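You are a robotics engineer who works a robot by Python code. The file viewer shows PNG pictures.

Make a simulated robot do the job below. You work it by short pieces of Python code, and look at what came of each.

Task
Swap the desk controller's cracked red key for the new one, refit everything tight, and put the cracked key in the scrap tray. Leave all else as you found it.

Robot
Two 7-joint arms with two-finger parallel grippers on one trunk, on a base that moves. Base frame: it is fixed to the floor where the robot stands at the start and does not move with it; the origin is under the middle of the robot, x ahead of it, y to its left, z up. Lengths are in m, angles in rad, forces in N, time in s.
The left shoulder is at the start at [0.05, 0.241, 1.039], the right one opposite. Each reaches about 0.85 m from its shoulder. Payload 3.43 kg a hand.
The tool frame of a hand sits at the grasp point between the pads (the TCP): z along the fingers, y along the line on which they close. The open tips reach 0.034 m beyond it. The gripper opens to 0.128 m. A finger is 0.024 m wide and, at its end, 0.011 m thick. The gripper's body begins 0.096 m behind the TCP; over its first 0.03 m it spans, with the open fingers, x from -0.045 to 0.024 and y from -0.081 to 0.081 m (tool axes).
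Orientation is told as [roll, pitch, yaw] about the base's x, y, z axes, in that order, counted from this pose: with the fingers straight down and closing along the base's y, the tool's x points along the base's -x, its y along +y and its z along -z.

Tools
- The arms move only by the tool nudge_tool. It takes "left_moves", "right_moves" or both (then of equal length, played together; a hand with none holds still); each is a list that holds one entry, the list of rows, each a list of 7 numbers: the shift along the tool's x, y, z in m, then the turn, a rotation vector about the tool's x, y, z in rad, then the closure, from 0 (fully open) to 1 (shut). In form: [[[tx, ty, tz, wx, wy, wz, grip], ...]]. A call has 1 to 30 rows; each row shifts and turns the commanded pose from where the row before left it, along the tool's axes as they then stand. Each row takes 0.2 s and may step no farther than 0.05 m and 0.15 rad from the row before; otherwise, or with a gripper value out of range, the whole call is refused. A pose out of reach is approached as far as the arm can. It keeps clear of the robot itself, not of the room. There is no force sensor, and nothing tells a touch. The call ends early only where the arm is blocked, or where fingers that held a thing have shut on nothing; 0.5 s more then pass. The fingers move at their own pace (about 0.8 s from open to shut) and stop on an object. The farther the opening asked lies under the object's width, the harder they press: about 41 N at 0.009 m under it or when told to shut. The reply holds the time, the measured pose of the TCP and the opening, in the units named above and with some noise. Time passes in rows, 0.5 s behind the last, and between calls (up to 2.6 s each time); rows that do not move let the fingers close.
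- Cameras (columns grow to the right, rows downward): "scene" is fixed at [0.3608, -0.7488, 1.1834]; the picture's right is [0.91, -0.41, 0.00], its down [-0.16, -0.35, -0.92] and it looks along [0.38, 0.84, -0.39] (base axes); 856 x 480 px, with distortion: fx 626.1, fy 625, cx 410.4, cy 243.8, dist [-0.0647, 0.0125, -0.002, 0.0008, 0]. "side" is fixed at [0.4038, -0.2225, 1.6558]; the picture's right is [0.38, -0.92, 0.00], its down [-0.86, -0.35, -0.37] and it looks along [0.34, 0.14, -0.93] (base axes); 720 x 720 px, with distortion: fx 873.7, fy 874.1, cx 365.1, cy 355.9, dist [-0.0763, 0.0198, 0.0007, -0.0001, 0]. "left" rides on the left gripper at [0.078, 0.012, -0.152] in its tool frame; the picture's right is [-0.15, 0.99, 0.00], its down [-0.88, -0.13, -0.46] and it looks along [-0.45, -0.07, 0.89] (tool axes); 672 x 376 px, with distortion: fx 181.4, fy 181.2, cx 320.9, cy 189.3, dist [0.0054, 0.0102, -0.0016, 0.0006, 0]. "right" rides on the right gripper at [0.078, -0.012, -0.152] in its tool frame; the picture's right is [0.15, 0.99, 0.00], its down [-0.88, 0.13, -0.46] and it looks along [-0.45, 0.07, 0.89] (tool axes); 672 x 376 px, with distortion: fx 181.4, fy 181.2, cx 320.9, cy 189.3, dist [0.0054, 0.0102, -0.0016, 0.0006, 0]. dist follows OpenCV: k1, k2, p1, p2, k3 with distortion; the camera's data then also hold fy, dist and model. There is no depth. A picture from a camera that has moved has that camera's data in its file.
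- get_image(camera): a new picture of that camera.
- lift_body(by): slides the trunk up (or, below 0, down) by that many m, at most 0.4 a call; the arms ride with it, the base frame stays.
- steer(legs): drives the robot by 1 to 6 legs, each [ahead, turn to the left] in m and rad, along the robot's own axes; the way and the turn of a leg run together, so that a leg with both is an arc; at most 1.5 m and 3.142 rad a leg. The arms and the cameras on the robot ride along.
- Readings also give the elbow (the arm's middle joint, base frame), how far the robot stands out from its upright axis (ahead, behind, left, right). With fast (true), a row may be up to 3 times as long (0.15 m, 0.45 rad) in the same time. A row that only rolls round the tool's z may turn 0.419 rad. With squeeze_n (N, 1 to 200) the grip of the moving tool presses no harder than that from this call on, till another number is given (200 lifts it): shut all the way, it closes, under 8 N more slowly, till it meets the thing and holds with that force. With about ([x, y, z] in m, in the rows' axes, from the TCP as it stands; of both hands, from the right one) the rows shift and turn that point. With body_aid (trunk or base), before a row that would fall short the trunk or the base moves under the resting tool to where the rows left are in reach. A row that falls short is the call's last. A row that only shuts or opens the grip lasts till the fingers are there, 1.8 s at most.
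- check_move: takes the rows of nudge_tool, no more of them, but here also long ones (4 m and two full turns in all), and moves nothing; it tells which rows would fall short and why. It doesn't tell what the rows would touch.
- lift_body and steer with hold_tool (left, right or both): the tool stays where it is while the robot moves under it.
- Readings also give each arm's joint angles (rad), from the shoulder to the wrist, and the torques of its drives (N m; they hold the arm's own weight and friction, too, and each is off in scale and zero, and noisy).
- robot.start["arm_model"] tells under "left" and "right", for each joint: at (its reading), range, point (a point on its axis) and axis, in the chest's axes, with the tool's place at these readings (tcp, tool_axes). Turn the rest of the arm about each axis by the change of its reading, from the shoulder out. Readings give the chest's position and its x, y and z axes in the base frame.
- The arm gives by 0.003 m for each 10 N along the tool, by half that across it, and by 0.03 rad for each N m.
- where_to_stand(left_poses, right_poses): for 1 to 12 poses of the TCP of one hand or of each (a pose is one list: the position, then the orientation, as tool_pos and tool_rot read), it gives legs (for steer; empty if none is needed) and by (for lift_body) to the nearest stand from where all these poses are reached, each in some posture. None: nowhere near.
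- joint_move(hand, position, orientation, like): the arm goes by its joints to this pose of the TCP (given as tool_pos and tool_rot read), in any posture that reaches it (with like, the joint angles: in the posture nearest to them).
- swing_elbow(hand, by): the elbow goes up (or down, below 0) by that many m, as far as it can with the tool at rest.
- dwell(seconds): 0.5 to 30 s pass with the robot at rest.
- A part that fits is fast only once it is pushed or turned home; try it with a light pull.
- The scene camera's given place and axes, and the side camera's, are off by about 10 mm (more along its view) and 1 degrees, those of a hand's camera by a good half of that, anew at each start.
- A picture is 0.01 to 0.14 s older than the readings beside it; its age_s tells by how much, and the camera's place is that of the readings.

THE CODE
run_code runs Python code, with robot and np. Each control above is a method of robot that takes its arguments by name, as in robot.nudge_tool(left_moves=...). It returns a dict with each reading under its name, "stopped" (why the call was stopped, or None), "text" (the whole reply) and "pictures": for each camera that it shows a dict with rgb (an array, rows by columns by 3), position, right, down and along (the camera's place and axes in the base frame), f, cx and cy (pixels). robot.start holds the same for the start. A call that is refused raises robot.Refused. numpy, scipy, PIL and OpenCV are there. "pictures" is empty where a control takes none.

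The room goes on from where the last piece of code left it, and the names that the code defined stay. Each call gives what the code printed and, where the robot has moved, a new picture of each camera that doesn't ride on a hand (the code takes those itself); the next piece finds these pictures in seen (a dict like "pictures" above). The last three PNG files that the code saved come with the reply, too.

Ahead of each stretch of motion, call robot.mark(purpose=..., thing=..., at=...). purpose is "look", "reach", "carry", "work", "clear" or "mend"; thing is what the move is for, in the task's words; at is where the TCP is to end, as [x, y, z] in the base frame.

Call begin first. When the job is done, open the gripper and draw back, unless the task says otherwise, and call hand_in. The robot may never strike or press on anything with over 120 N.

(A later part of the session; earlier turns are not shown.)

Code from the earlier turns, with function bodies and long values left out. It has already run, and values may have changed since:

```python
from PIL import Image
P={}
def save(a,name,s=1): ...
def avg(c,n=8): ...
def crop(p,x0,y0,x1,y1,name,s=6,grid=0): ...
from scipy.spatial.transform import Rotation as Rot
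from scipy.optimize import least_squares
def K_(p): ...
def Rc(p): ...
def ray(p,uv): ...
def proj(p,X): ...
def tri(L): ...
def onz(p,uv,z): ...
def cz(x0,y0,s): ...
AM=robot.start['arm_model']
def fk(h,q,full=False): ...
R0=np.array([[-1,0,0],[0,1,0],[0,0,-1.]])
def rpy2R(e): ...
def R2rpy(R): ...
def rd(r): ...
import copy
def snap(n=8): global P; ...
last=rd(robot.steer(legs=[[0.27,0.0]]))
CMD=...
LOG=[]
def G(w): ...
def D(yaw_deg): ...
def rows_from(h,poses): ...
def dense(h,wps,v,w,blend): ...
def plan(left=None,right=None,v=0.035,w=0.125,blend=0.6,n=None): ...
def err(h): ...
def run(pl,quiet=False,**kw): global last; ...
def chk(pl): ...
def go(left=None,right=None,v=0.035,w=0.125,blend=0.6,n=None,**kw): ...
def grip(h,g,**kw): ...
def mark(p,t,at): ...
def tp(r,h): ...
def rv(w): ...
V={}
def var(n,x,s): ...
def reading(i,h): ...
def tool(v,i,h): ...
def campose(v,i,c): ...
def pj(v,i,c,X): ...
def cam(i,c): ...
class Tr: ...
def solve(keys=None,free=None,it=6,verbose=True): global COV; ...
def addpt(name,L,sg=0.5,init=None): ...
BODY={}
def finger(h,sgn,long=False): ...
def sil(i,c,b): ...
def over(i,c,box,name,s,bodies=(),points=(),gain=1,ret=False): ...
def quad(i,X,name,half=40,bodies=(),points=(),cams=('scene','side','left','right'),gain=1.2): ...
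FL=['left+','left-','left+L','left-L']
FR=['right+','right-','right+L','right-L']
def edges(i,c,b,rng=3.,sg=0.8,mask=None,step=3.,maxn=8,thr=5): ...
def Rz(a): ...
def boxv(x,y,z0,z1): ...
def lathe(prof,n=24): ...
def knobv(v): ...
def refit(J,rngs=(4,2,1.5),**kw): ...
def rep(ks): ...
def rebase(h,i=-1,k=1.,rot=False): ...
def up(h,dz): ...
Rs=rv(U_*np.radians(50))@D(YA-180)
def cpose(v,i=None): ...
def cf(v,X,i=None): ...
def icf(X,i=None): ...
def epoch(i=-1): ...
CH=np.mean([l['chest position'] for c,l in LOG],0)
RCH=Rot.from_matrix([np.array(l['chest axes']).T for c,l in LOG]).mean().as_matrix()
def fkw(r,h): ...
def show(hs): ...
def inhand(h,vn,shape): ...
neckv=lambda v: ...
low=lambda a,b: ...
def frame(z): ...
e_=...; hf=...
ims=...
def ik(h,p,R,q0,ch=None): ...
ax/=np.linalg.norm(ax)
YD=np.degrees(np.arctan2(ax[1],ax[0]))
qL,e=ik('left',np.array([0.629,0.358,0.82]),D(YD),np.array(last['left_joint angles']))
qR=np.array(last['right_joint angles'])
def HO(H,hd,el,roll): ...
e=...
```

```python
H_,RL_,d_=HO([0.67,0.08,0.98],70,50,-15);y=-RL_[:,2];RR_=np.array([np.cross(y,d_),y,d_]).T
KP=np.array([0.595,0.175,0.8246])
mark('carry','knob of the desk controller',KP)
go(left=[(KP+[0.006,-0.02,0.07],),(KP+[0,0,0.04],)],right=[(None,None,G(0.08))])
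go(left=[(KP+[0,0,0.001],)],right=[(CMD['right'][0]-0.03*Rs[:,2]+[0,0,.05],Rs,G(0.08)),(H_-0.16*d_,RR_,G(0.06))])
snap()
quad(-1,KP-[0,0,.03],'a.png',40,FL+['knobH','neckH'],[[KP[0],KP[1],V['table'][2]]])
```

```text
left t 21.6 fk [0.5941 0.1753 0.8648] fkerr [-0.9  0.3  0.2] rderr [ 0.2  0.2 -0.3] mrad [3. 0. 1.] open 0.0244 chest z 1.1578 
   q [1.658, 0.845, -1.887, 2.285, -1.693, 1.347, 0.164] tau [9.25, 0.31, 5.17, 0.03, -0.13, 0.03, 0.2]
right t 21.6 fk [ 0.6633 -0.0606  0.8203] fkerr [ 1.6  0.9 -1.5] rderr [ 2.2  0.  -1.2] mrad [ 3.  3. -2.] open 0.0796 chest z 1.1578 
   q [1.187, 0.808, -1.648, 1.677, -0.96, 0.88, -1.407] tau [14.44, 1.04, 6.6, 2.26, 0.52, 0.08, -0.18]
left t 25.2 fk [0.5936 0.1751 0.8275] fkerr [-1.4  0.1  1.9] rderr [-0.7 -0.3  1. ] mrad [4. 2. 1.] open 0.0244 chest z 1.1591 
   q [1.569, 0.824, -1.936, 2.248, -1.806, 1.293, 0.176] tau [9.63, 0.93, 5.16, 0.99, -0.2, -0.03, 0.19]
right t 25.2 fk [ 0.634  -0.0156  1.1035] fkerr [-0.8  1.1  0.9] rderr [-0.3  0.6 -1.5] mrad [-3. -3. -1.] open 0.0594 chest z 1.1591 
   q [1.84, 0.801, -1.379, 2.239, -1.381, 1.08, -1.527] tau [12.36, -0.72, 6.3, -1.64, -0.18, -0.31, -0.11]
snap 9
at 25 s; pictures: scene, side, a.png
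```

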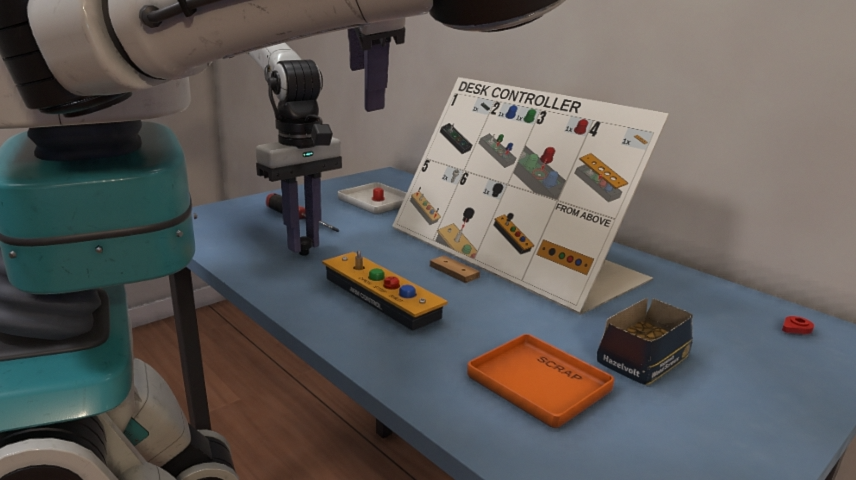

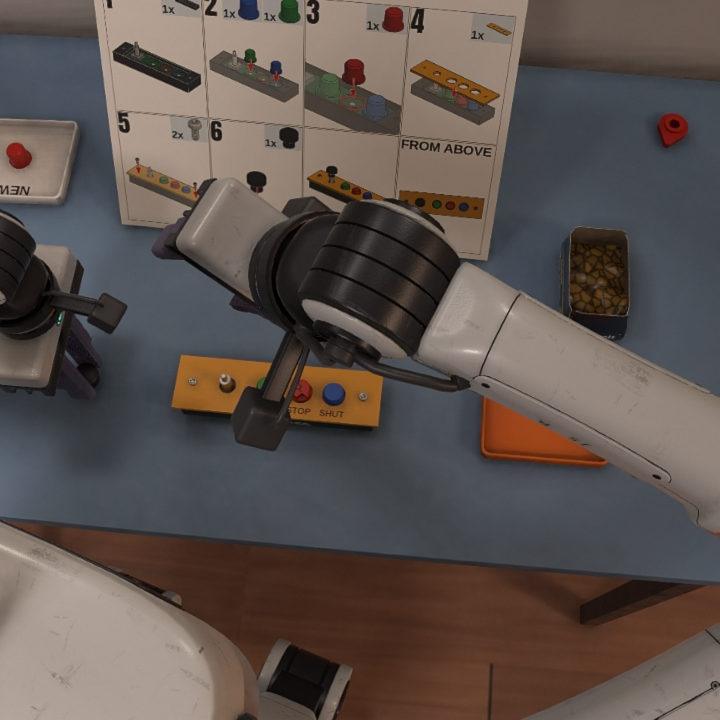

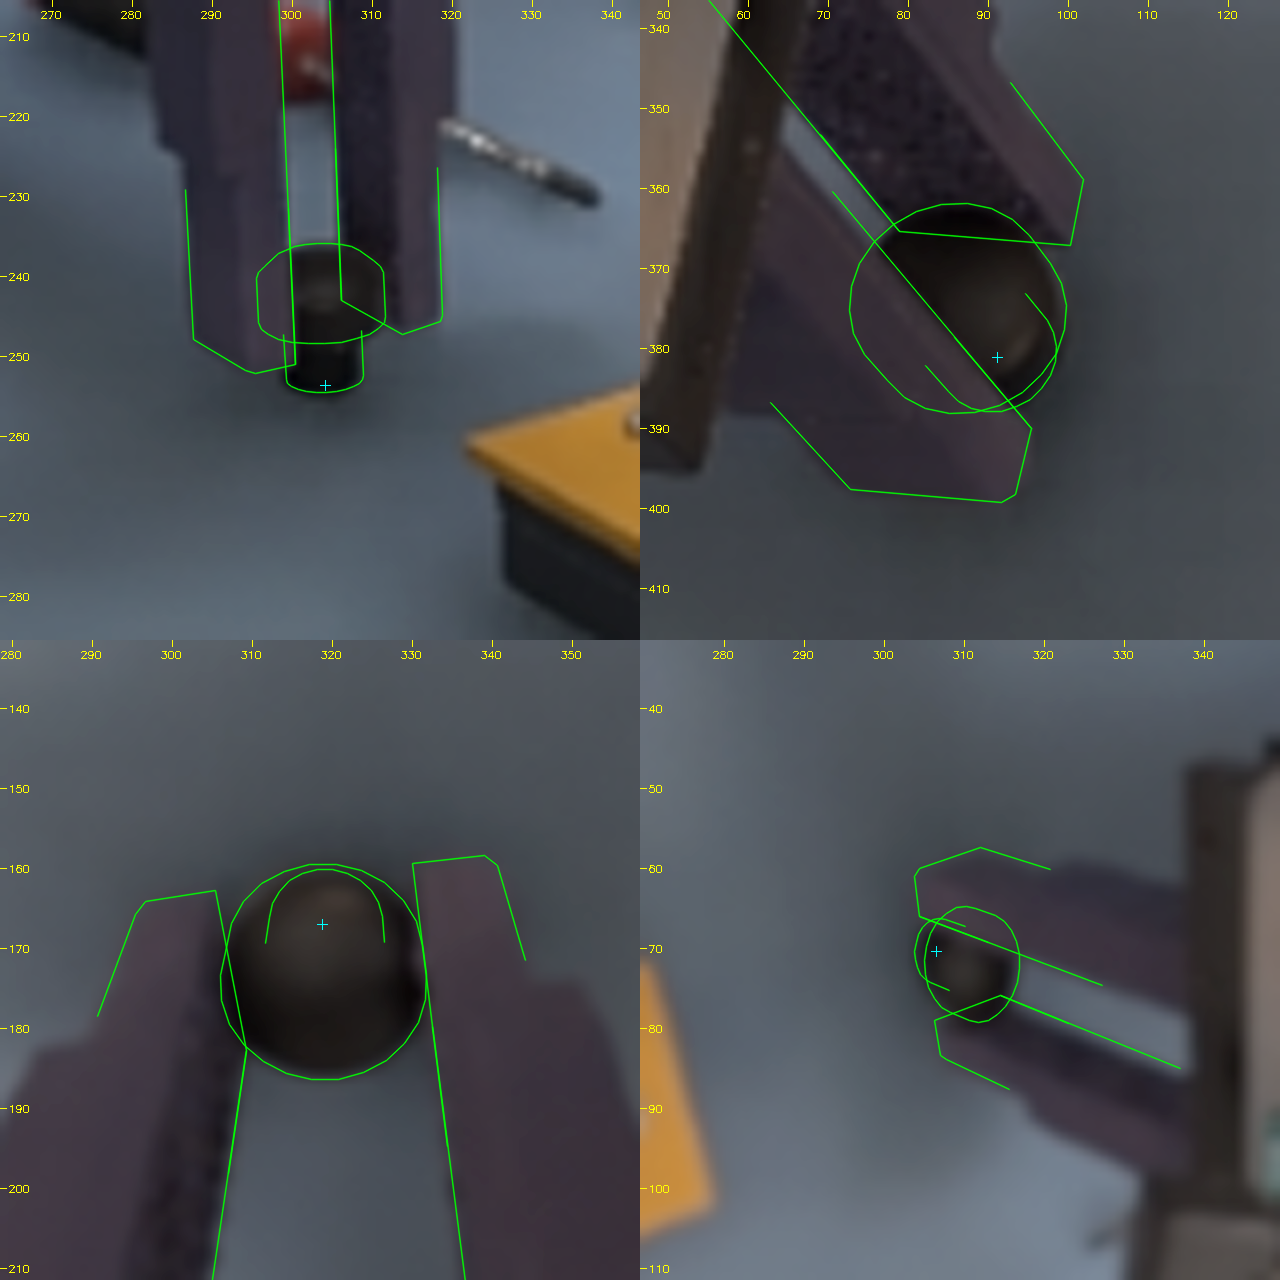

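```python
go(left=[(up('left',-0.004),)],n=2)
KNOB_PARK=fkw(last,'left')[0]
mark('clear','knob of the desk controller',up('left',0.04))
grip('left',G(0.05))
SDP=hf+ax*0.02;SDP[2]=V['table'][2]+0.003+0.034
mark('reach','screwdriver',SDP)
go(left=[(up('left',0.045),),(SDP+[0,-0.01,0.055],D(YD),G(0.052)),(SDP+[0,0,0.035],D(YD))])
snap()
quad(-1,hf+ax*0.01,'a.png',106,FL,[hf+ax*t for t in np.arange(-0.1,.101,.02)])
```

```text
left t 26.0 fk [0.5941 0.1747 0.8257] fkerr [-0.9 -0.3  4.1] rderr [-0.4 -1.2  3.4] mrad [5. 4. 3.] open 0.0244 chest z 1.1592 
   q [1.564, 0.82, -1.936, 2.241, -1.808, 1.292, 0.176] tau [8.78, 0.68, 4.73, 0.18, -0.58, -0.37, 0.17]
left t 26.8 fk [0.594  0.1754 0.823 ] fkerr [-1.   0.4  1.4] rderr [-2.  -0.4  0.2] mrad [3. 0. 3.] open 0.0496 chest z 1.159 
   q [1.559, 0.824, -1.941, 2.243, -1.82, 1.285, 0.178] tau [8.66, 1.18, 4.98, 0.74, -0.31, -0.13, 0.17]
left t 29.0 fk [0.6302 0.3597 0.8528] fkerr [1.1 2.  0.1] rderr [ 0.9  2.7 -0.2] mrad [-5. -3.  3.] open 0.0526 chest z 1.1595 
   q [1.653, 1.365, -1.908, 2.091, -1.684, 1.335, -0.424] tau [7.07, -0.31, 5.8, 0.24, -0.31, 0.04, 0.21]
snap 10
at 29 s; pictures: scene, side, a.png
```

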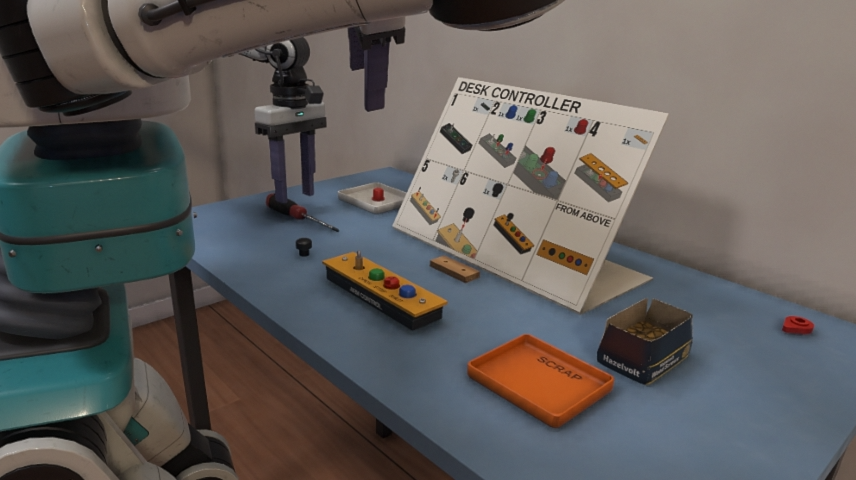

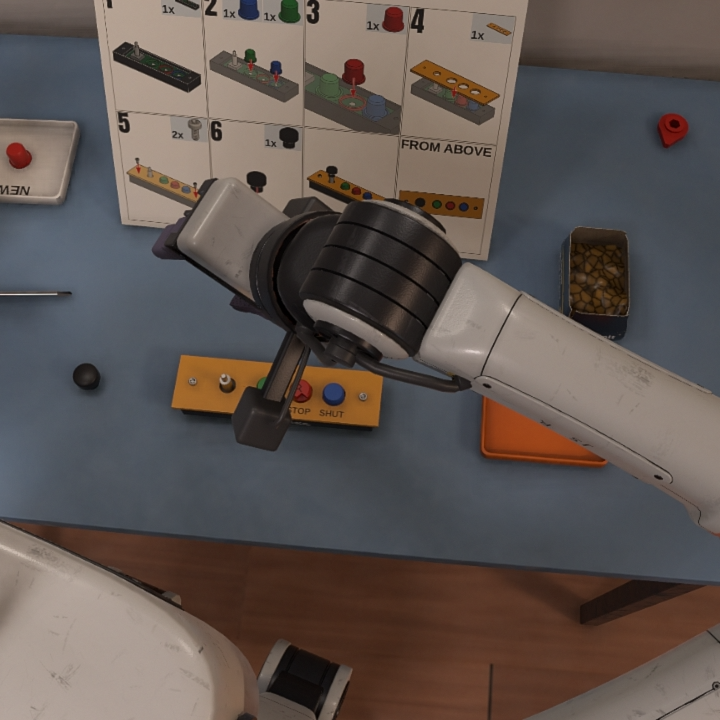

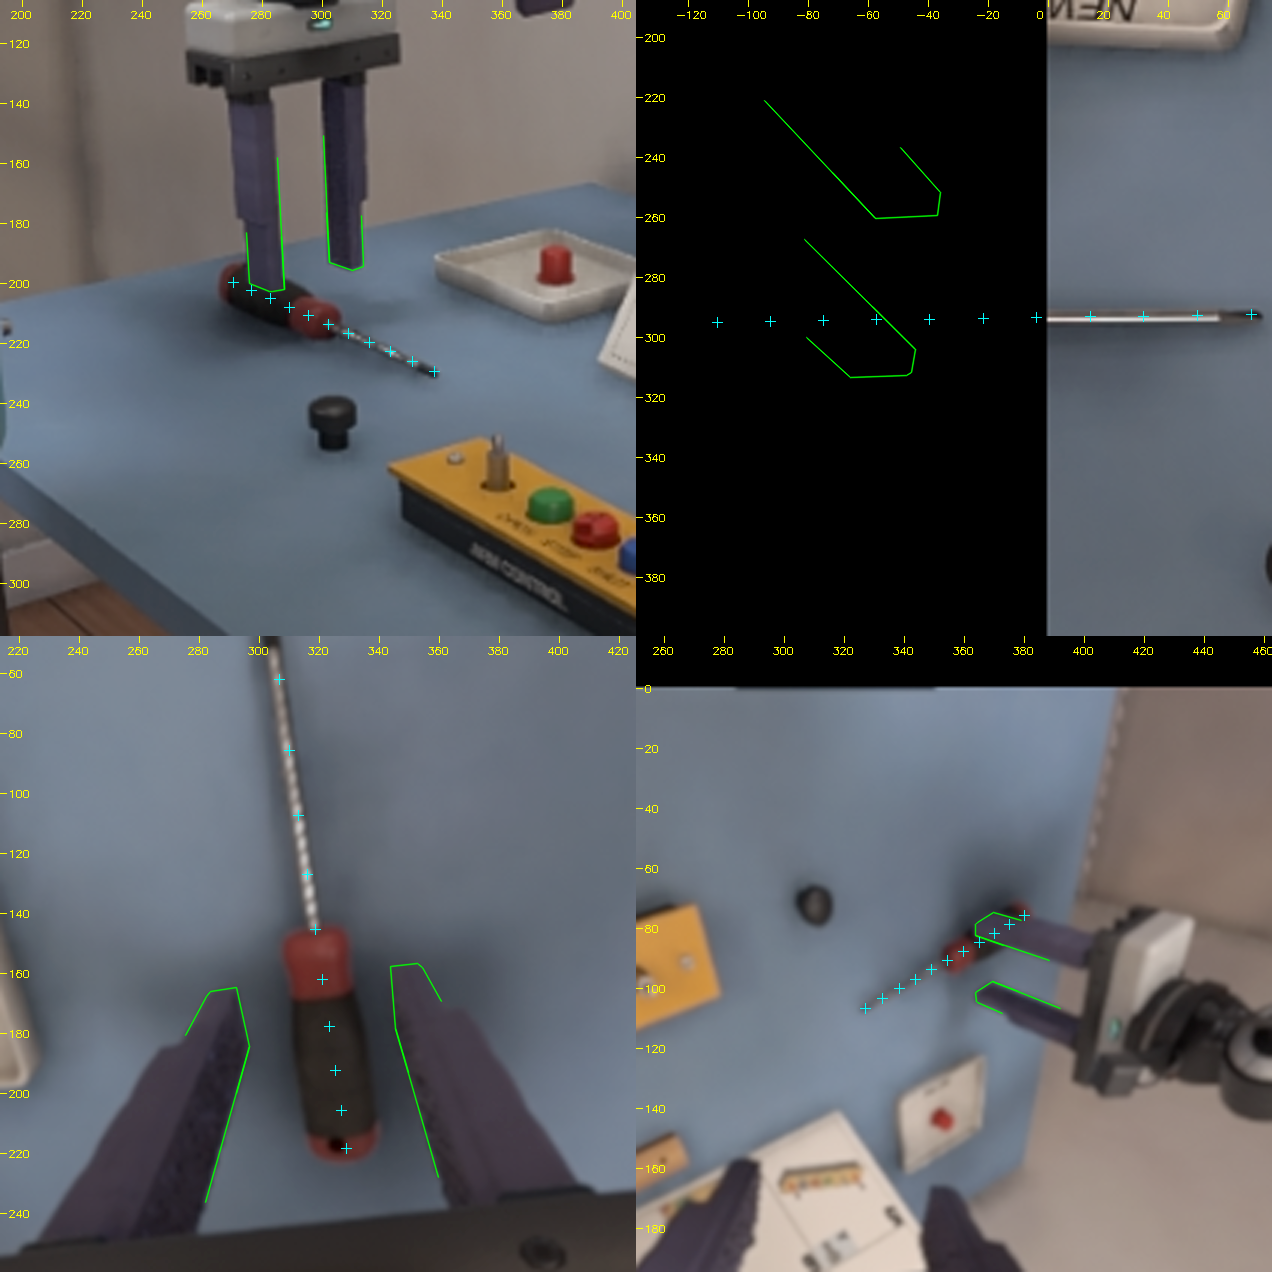

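```python
over(10,'left',[270,0,370,235],'b.png',5,gain=1.3)
go(left=[(SDP+[-0.0005,-0.001,0.0005],D(YD),G(0.048))],v=0.018)
grip('left',1.0)
SD_GRASP=copy.deepcopy(CMD['left'])
mark('carry','screwdriver',H_)
go(left=[(up('left',0.05),)],v=0.025)
snap()
quad(-1,hf+[0,0,0.05],'a.png',106,FL,[hf+ax*t+[0,0,0.05] for t in np.arange(-0.1,.101,.02)])
```

```text
left t 29.9 fk [0.6293 0.3558 0.8202] fkerr [ 0.7 -1.   2. ] rderr [-0.3 -1.3  1.1] mrad [-5. -4.  1.] open 0.0478 chest z 1.1595 
   q [1.578, 1.332, -1.939, 2.068, -1.747, 1.248, -0.398] tau [6.52, 1.21, 5.63, 0.64, -0.23, -0.12, 0.1]
left t 30.9 fk [0.6296 0.3561 0.8202] fkerr [ 1.  -0.7  2. ] rderr [-0.1 -1.2  1.2] mrad [-3. -5.  1.] open 0.0274 chest z 1.1595 
   q [1.578, 1.332, -1.939, 2.068, -1.749, 1.248, -0.398] tau [6.56, 0.76, 5.22, 0.58, -0.04, 0.01, 0.17]
left t 32.0 fk [0.6286 0.3561 0.8697] fkerr [ 0.  -0.6  1.5] rderr [-0.7 -1.6  1.2] mrad [-5. -3.  2.] open 0.0274 chest z 1.1593 
   q [1.728, 1.37, -1.932, 2.115, -1.651, 1.372, -0.414] tau [7.12, -0.65, 6.15, -0.16, -0.13, 0.0, 0.13]
snap 11
at 32 s; pictures: scene, side, b.png, a.png
```

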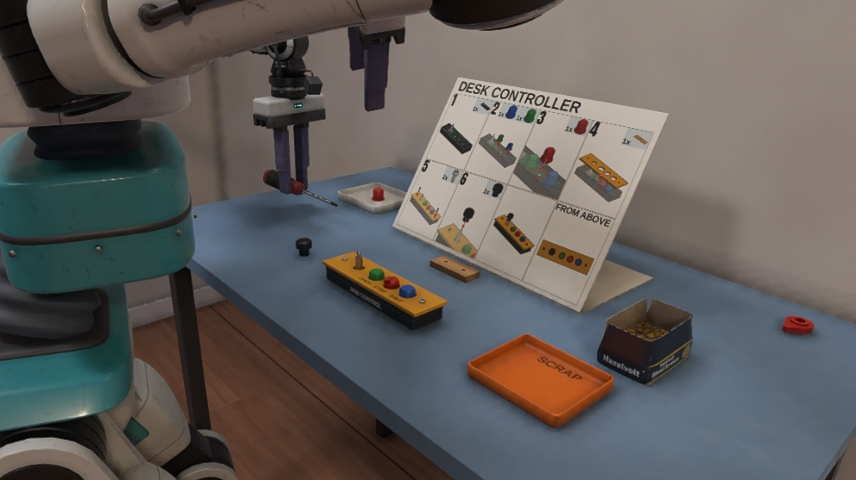

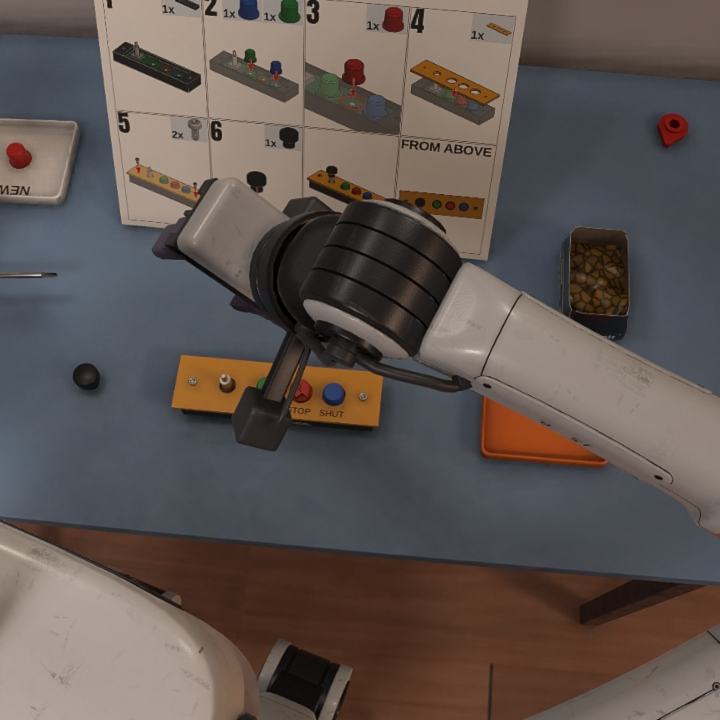

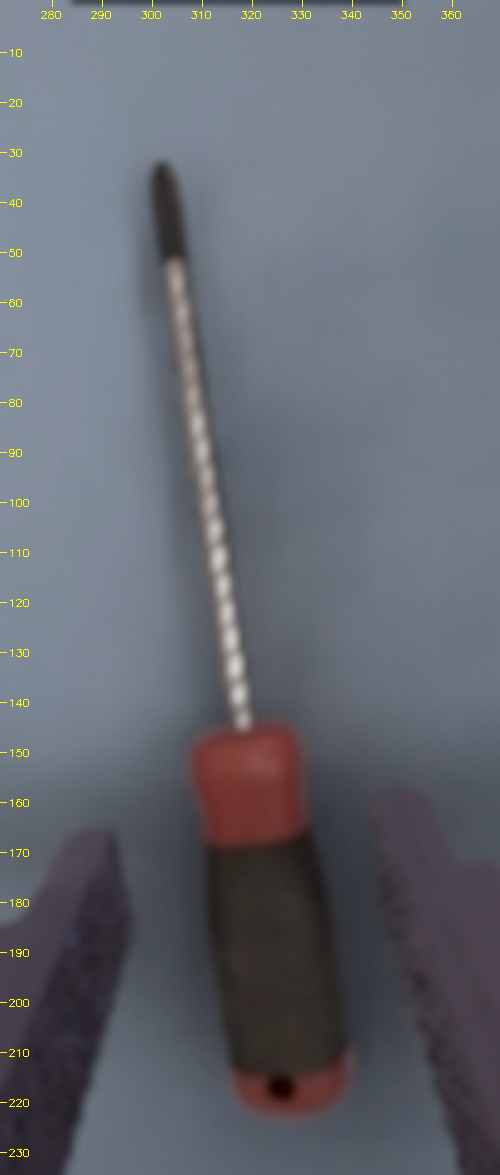

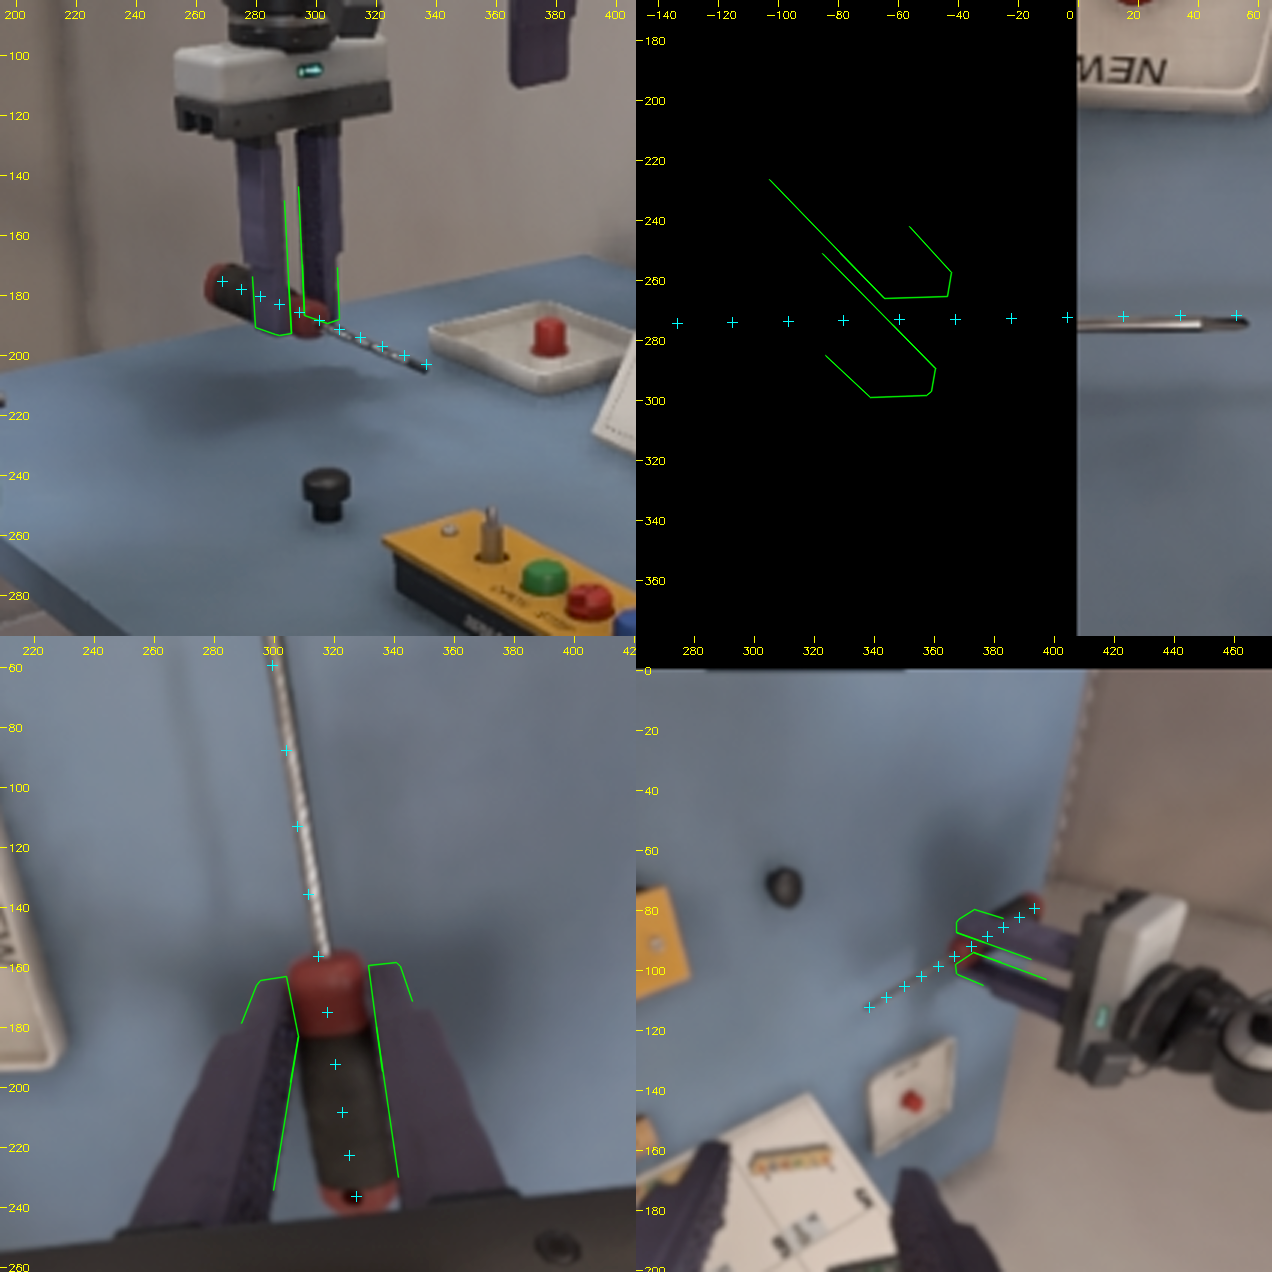

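```python
bn=np.cross(V['boardR']-V['boardL'],V['boardTL']-V['boardL']);bn/=np.linalg.norm(bn);bn*=np.sign(bn[2])
def bdist(X): return (np.atleast_2d(X)-V['boardL'])@bn
HANDP=np.array([[x,y,z] for x in(-.045,.024) for y in(-.085,.085) for z in(-.096,-.16)]+[[.1,y,z] for y in(-.035,.035) for z in(-.14,-.19)]+[[x,y,.034] for x in(-.012,.012) for y in(-.04,.04)]+[[.06*np.cos(a),.06*np.sin(a),-.236] for a in np.arange(0,6.2,.8)])
dl=np.array([1,0,0.06]);dl/=np.linalg.norm(dl);gl=np.array([0,0,0.0275])
RLh=RL_@rv([0,0.06,0]);print(RLh@dl,d_)
pLh=H_-RLh@gl
pl=plan(left=[(pLh,RLh)])
pr,Rr,_=CMD['right']
for p,R,g in pl['left'][::2]:
    tip=p+R@(gl+.124*dl);en=p+R@(gl-.087*dl);print(tip,bdist(tip),bdist(p+HANDP@R.T).min().round(3),(en-pr)@Rr)
print(chk(pl))
```

```text
[ 0.2198  0.6041 -0.766 ] [ 0.2198  0.604  -0.766 ]
[0.6842 0.2397 0.8359] [0.1022] 0.088 [0.1498 0.1908 0.4529]
[0.7077 0.2284 0.8453] [0.0898] 0.098 [0.1559 0.1719 0.4168]
[0.7274 0.221  0.8525] [0.0786] 0.106 [0.158  0.1514 0.3778]
[0.7426 0.2162 0.8578] [0.0696] 0.101 [0.1552 0.1298 0.3362]
[0.7522 0.2131 0.8615] [0.0641] 0.092 [0.1474 0.1082 0.2941]
[0.7562 0.2104 0.8642] [0.0627] 0.09 [0.1343 0.0869 0.2522]
[0.7546 0.2067 0.8665] [0.0661] 0.096 [0.1163 0.0664 0.2115]
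[0.7475 0.2009 0.869 ] [0.0745] 0.104 [0.0937 0.0474 0.1731]
[0.7357 0.1917 0.8722] [0.0881] 0.111 [0.0671 0.03   0.1374]
[0.7202 0.1784 0.8768] [0.1064] 0.126 [0.0382 0.0152 0.106 ]
[0.702  0.1602 0.8831] [0.1288] 0.149 [0.0077 0.0027 0.079 ]
every row is in reach
at 32 s; pictures: scene, side
```

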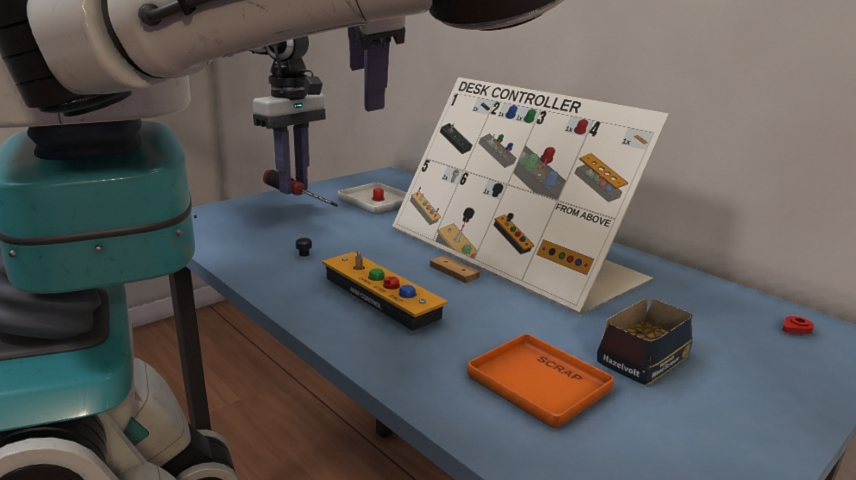

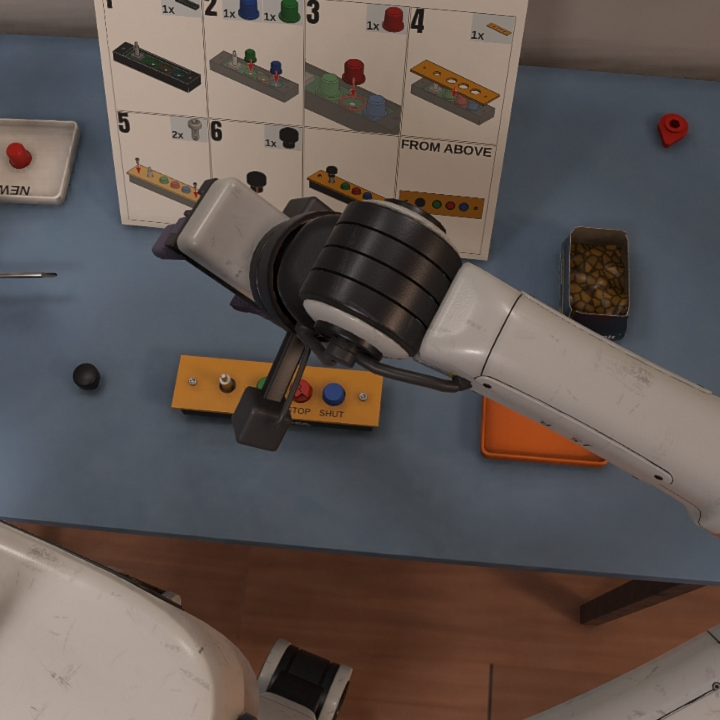

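```python
run(pl);snap()
p,R=tool(V,12,'left')
quad(-1,H_,'a.png',106,FL+FR,[p+R@(gl+t*dl) for t in(.124,.07,.02,-.02,-.05,-.085)])
save(P['left']['rgb'],'l.png',2)
```

```text
left t 36.8 fk [0.669  0.1003 0.9986] fkerr [-0.9 -0.3  0.3] rderr [-0.8  0.1 -1.2] mrad [-6. -1. -5.] open 0.0273 chest z 1.1605 
   q [1.826, 1.075, -1.895, 2.039, -0.845, 0.806, 1.969] tau [9.05, -0.25, 7.08, -0.47, 0.41, -0.7, 0.11]
snap 12
at 37 s; pictures: scene, side, a.png, l.png
```

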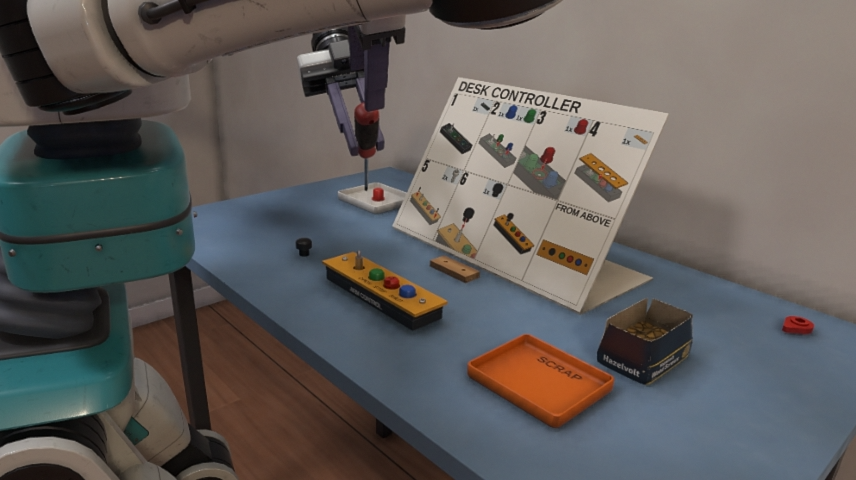

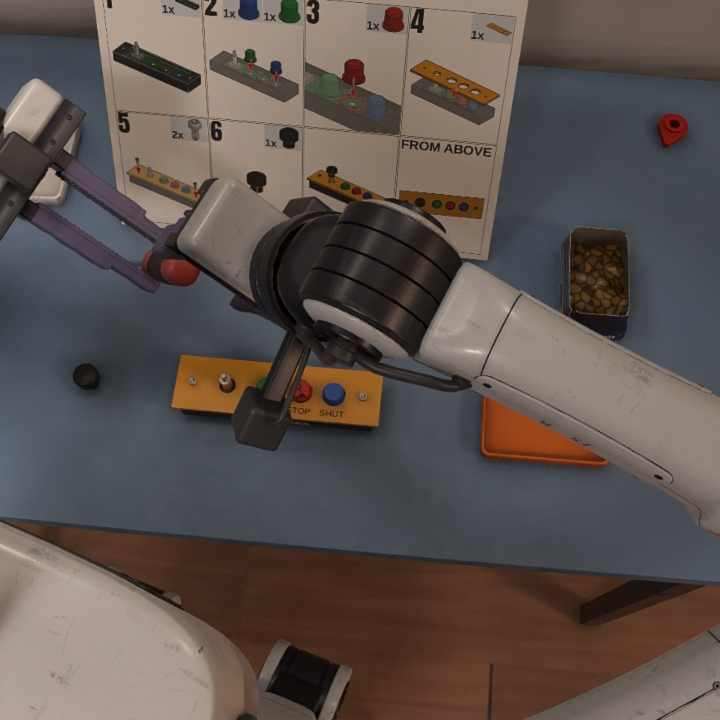

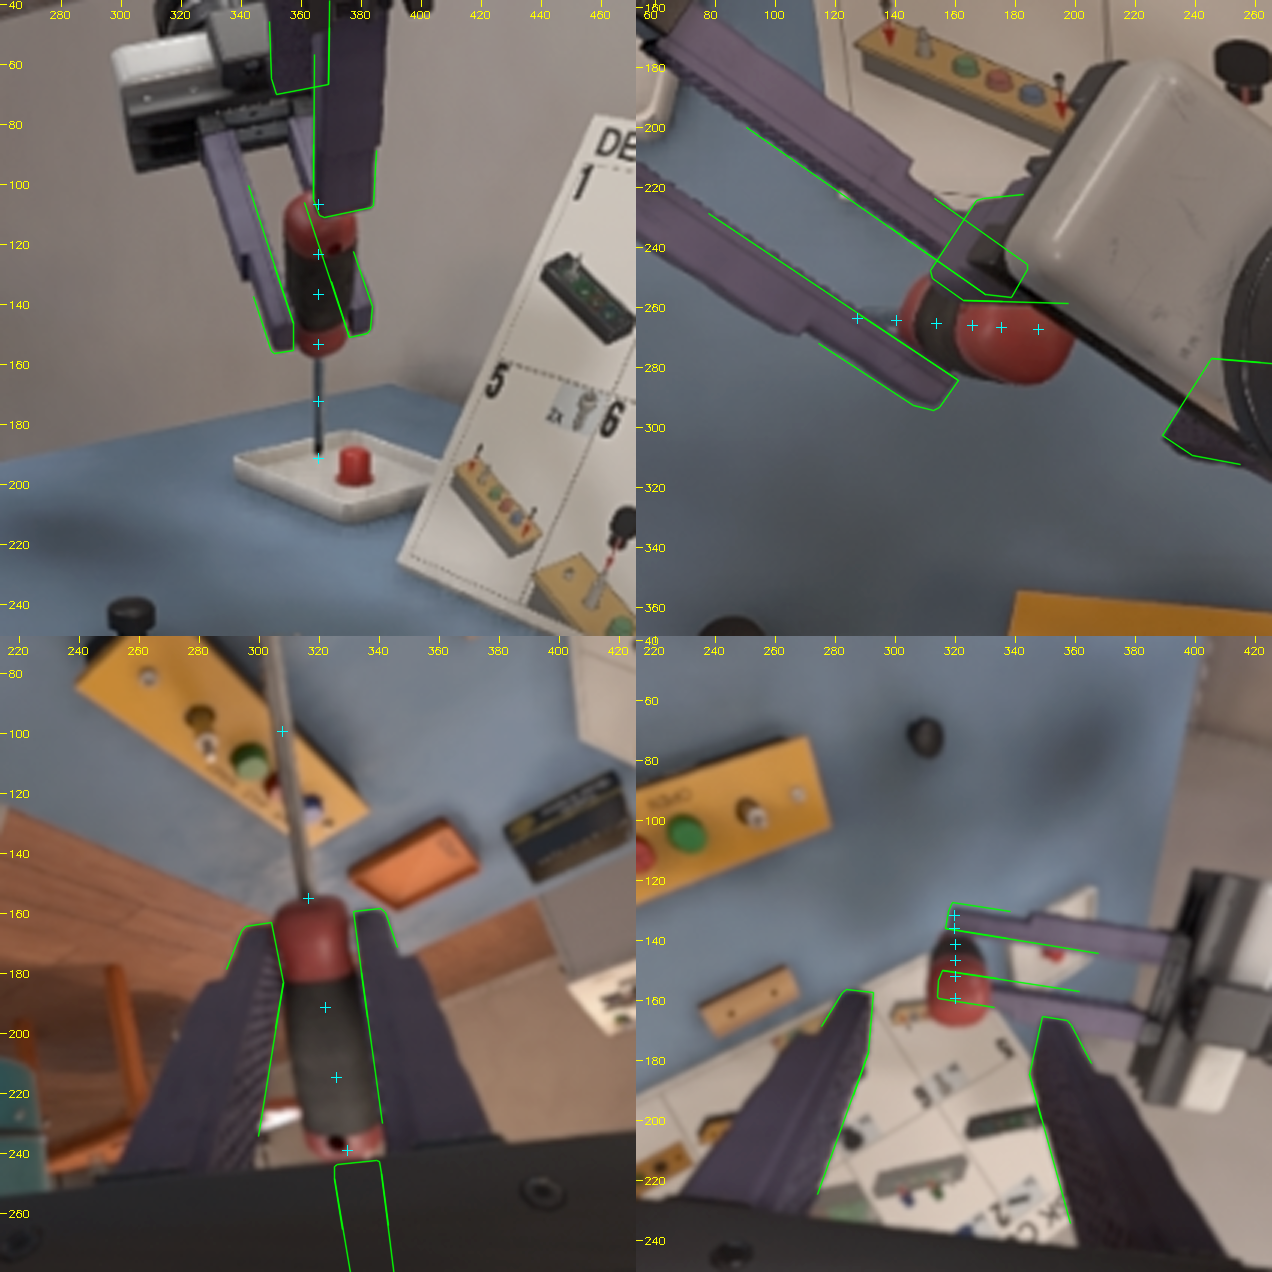

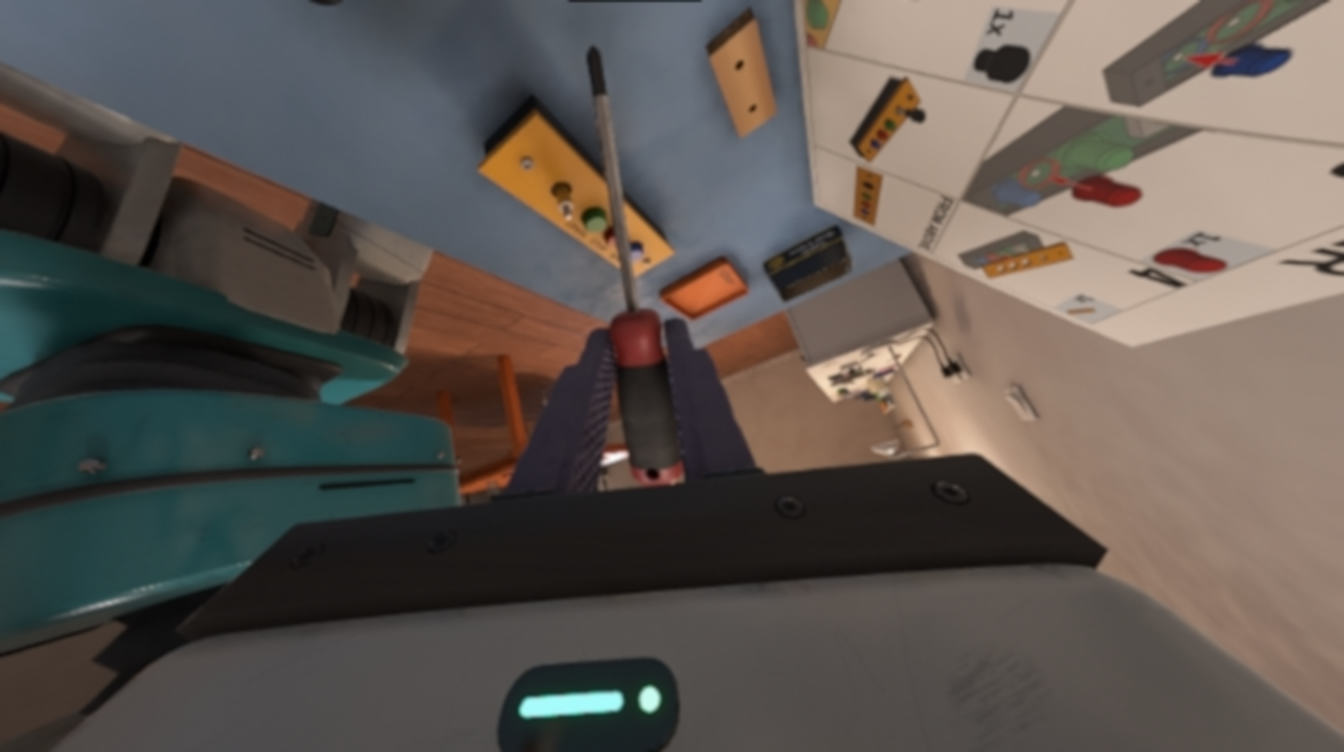

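```python
epoch(9)
refit([(12,'scene',b_,None) for b_ in FL[:2]+FR]+[(12,'side',b_,lambda u:u[0]<145 or u[1]>283) for b_ in FL]+[(12,'right',b_,lambda u:u[0]>332 or u[1]<135) for b_ in FL]+[(12,'right',b_,None) for b_ in FR]+[(12,c,b_,None) for c in['left','right','scene'] for b_ in['plate','block']]+[(12,'side','plate',lambda u:u[0]<230 or u[0]>310 and u[1]>380),(12,'right','table',lambda u:u[1]<110),(12,'left','table',lambda u:u[0]<300)]+[(10,'scene',b_,None) for b_ in FL],(2,1.5))
rep(['c9','left','right','table','plate','block'])
p,R=tool(V,12,'left');A0=p+R@(gl-[0,0,.001]);dd=R@dl
pr,Rr=tool(V,12,'right');print((A0-pr)@Rr,dd@Rr);rebase('right',k=0);rebase('left',k=0)
y=-R[:,2];y-=dd*(y@dd);y/=np.linalg.norm(y);RRh=np.array([np.cross(y,dd),y,dd]).T
pRh=A0-0.058*dd
mark('reach','screwdriver',pRh)
go(right=[(pRh-0.06*dd,RRh,G(0.056)),(pRh,RRh,G(0.048))],v=0.025)
snap()
refit([(13,'scene',b_,None) for b_ in FL[:2]+FR]+[(13,'side',b_,lambda u:u[0]<115) for b_ in FL]+[(13,c,b_,None) for c in['left','right'] for b_ in['plate','block']],(2,1.5),free=['Tleft13','Tright13'])
p,R=tool(V,13,'left');pr,Rr=tool(V,13,'right');print((p+R@gl-pr)@Rr,(R@dl)@Rr)
quad(-1,H_,'a.png',80,FL+FR)
```

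```text
n 2452 med 0.142 rms 0.369
n 2465 med 0.142 rms 0.366
c9 [ 0.652  -0.0222  0.2858] [0.3 0.3 2.8]
left [-0.0075  0.0013  0.0043  0.0005 -0.0029 -0.0065] [0.3 0.2 0.5 1.2 1.1 0.9]
right [-0.0054  0.0014 -0.0007  0.0008  0.0032  0.0009] [0.2 0.2 0.5 1.1 1.  0.8]
table [0.8029 0.0245 0.7805 0.2895 0.3086 0.5483 0.0273] [0.6 0.8 0.5 1.  0.6 0.9 1. ]
plate [ 0.6504 -0.0212  0.8116  0.2896] [0.3 0.3 0.5 2.1]
block [0.7938 0.0216 0.7912 0.2909 0.0158 0.0398] [0.3 0.3 0.5 3.7 0.1 0.1]
[-0.0007  0.0017  0.1601] [-0.0014 -0.0027  1.    ]
offset right [-1.2  0.1 -0.5] [-2.3  0.6 -4. ]
offset left [-0.1  0.3 -0.4] [-5.4 -1.  -4.1]
right t 38.4 fk [0.6552 0.0459 1.0239] fkerr [-1.7 -0.4 -1.1] rderr [ 0.1  1.7 -2.5] mrad [-5. -1.  4.] open 0.0477 chest z 1.1604 
   q [1.712, 0.585, -1.553, 2.159, -1.702, 0.948, -1.388] tau [14.14, -0.01, 6.82, 0.06, -0.47, -0.33, -0.12]
snap 13
n 2645 med 0.145 rms 0.371
n 2645 med 0.144 rms 0.368
[-0.0015 -0.0002  0.057 ] [-0.0029  0.0025  1.    ]
at 38 s; pictures: scene, side, a.png
```

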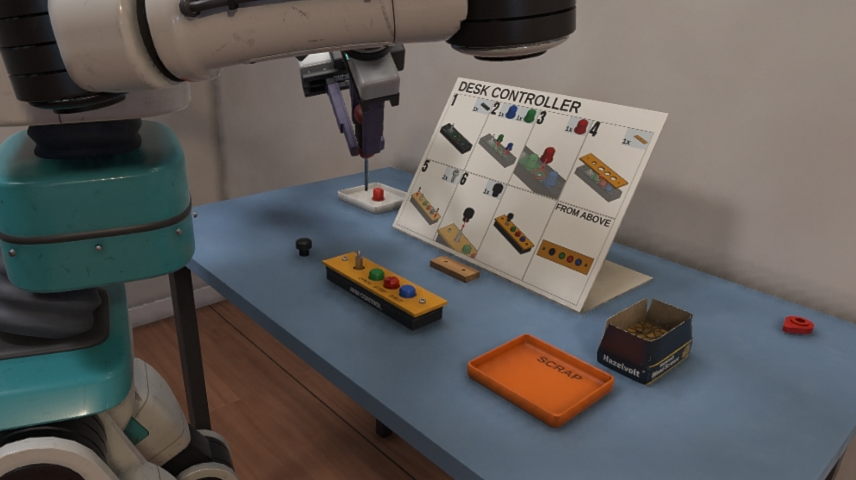

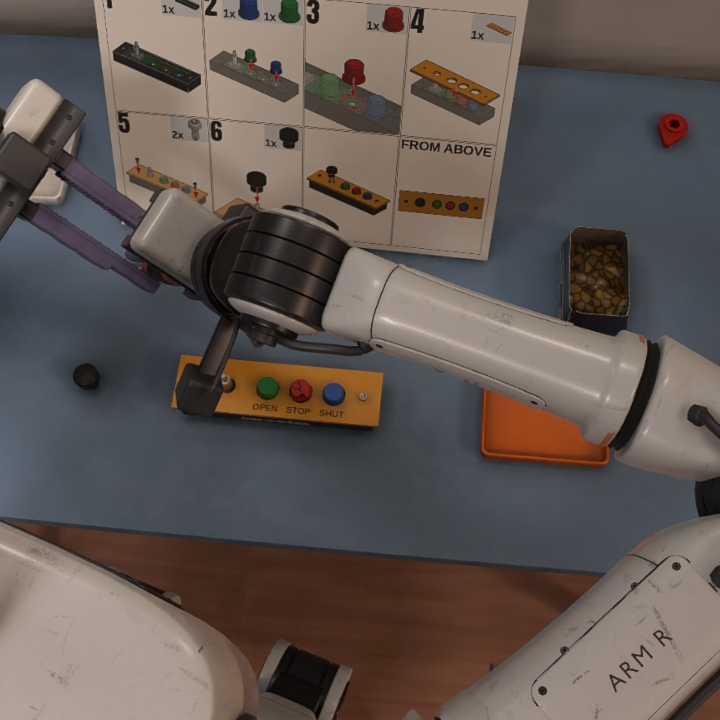

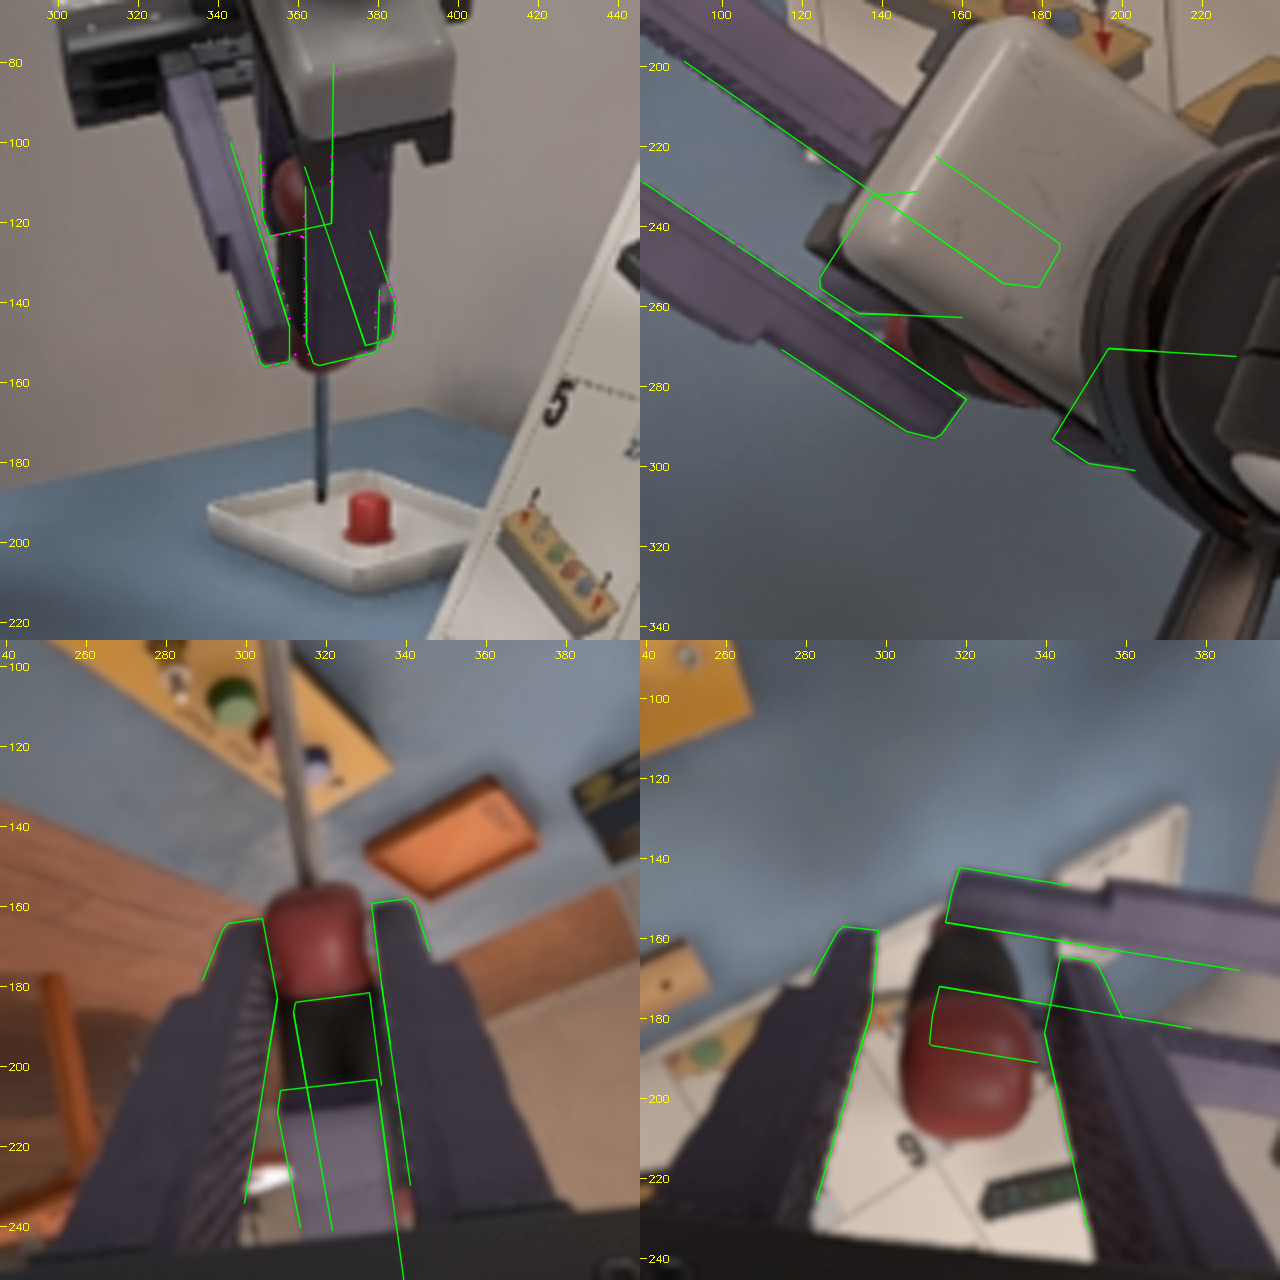

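```python
p,R=tool(V,13,'left');pr,Rr=tool(V,13,'right')
ims=[over(13,'left',[280,15,350,135],None,8,points=[pr+Rr[:,2]*t for t in np.arange(0.08,.19,.02)],ret=True),over(13,'left',[280,130,350,250],None,8,points=[pr+Rr[:,2]*t for t in np.arange(0.0,.11,.02)],ret=True,gain=1.5),over(11,'left',[280,130,350,250],None,8,ret=True,gain=1.5)]
Image.fromarray(np.hstack(ims)).save('a.png')
```

```text
at 38 s; pictures: a.png
```

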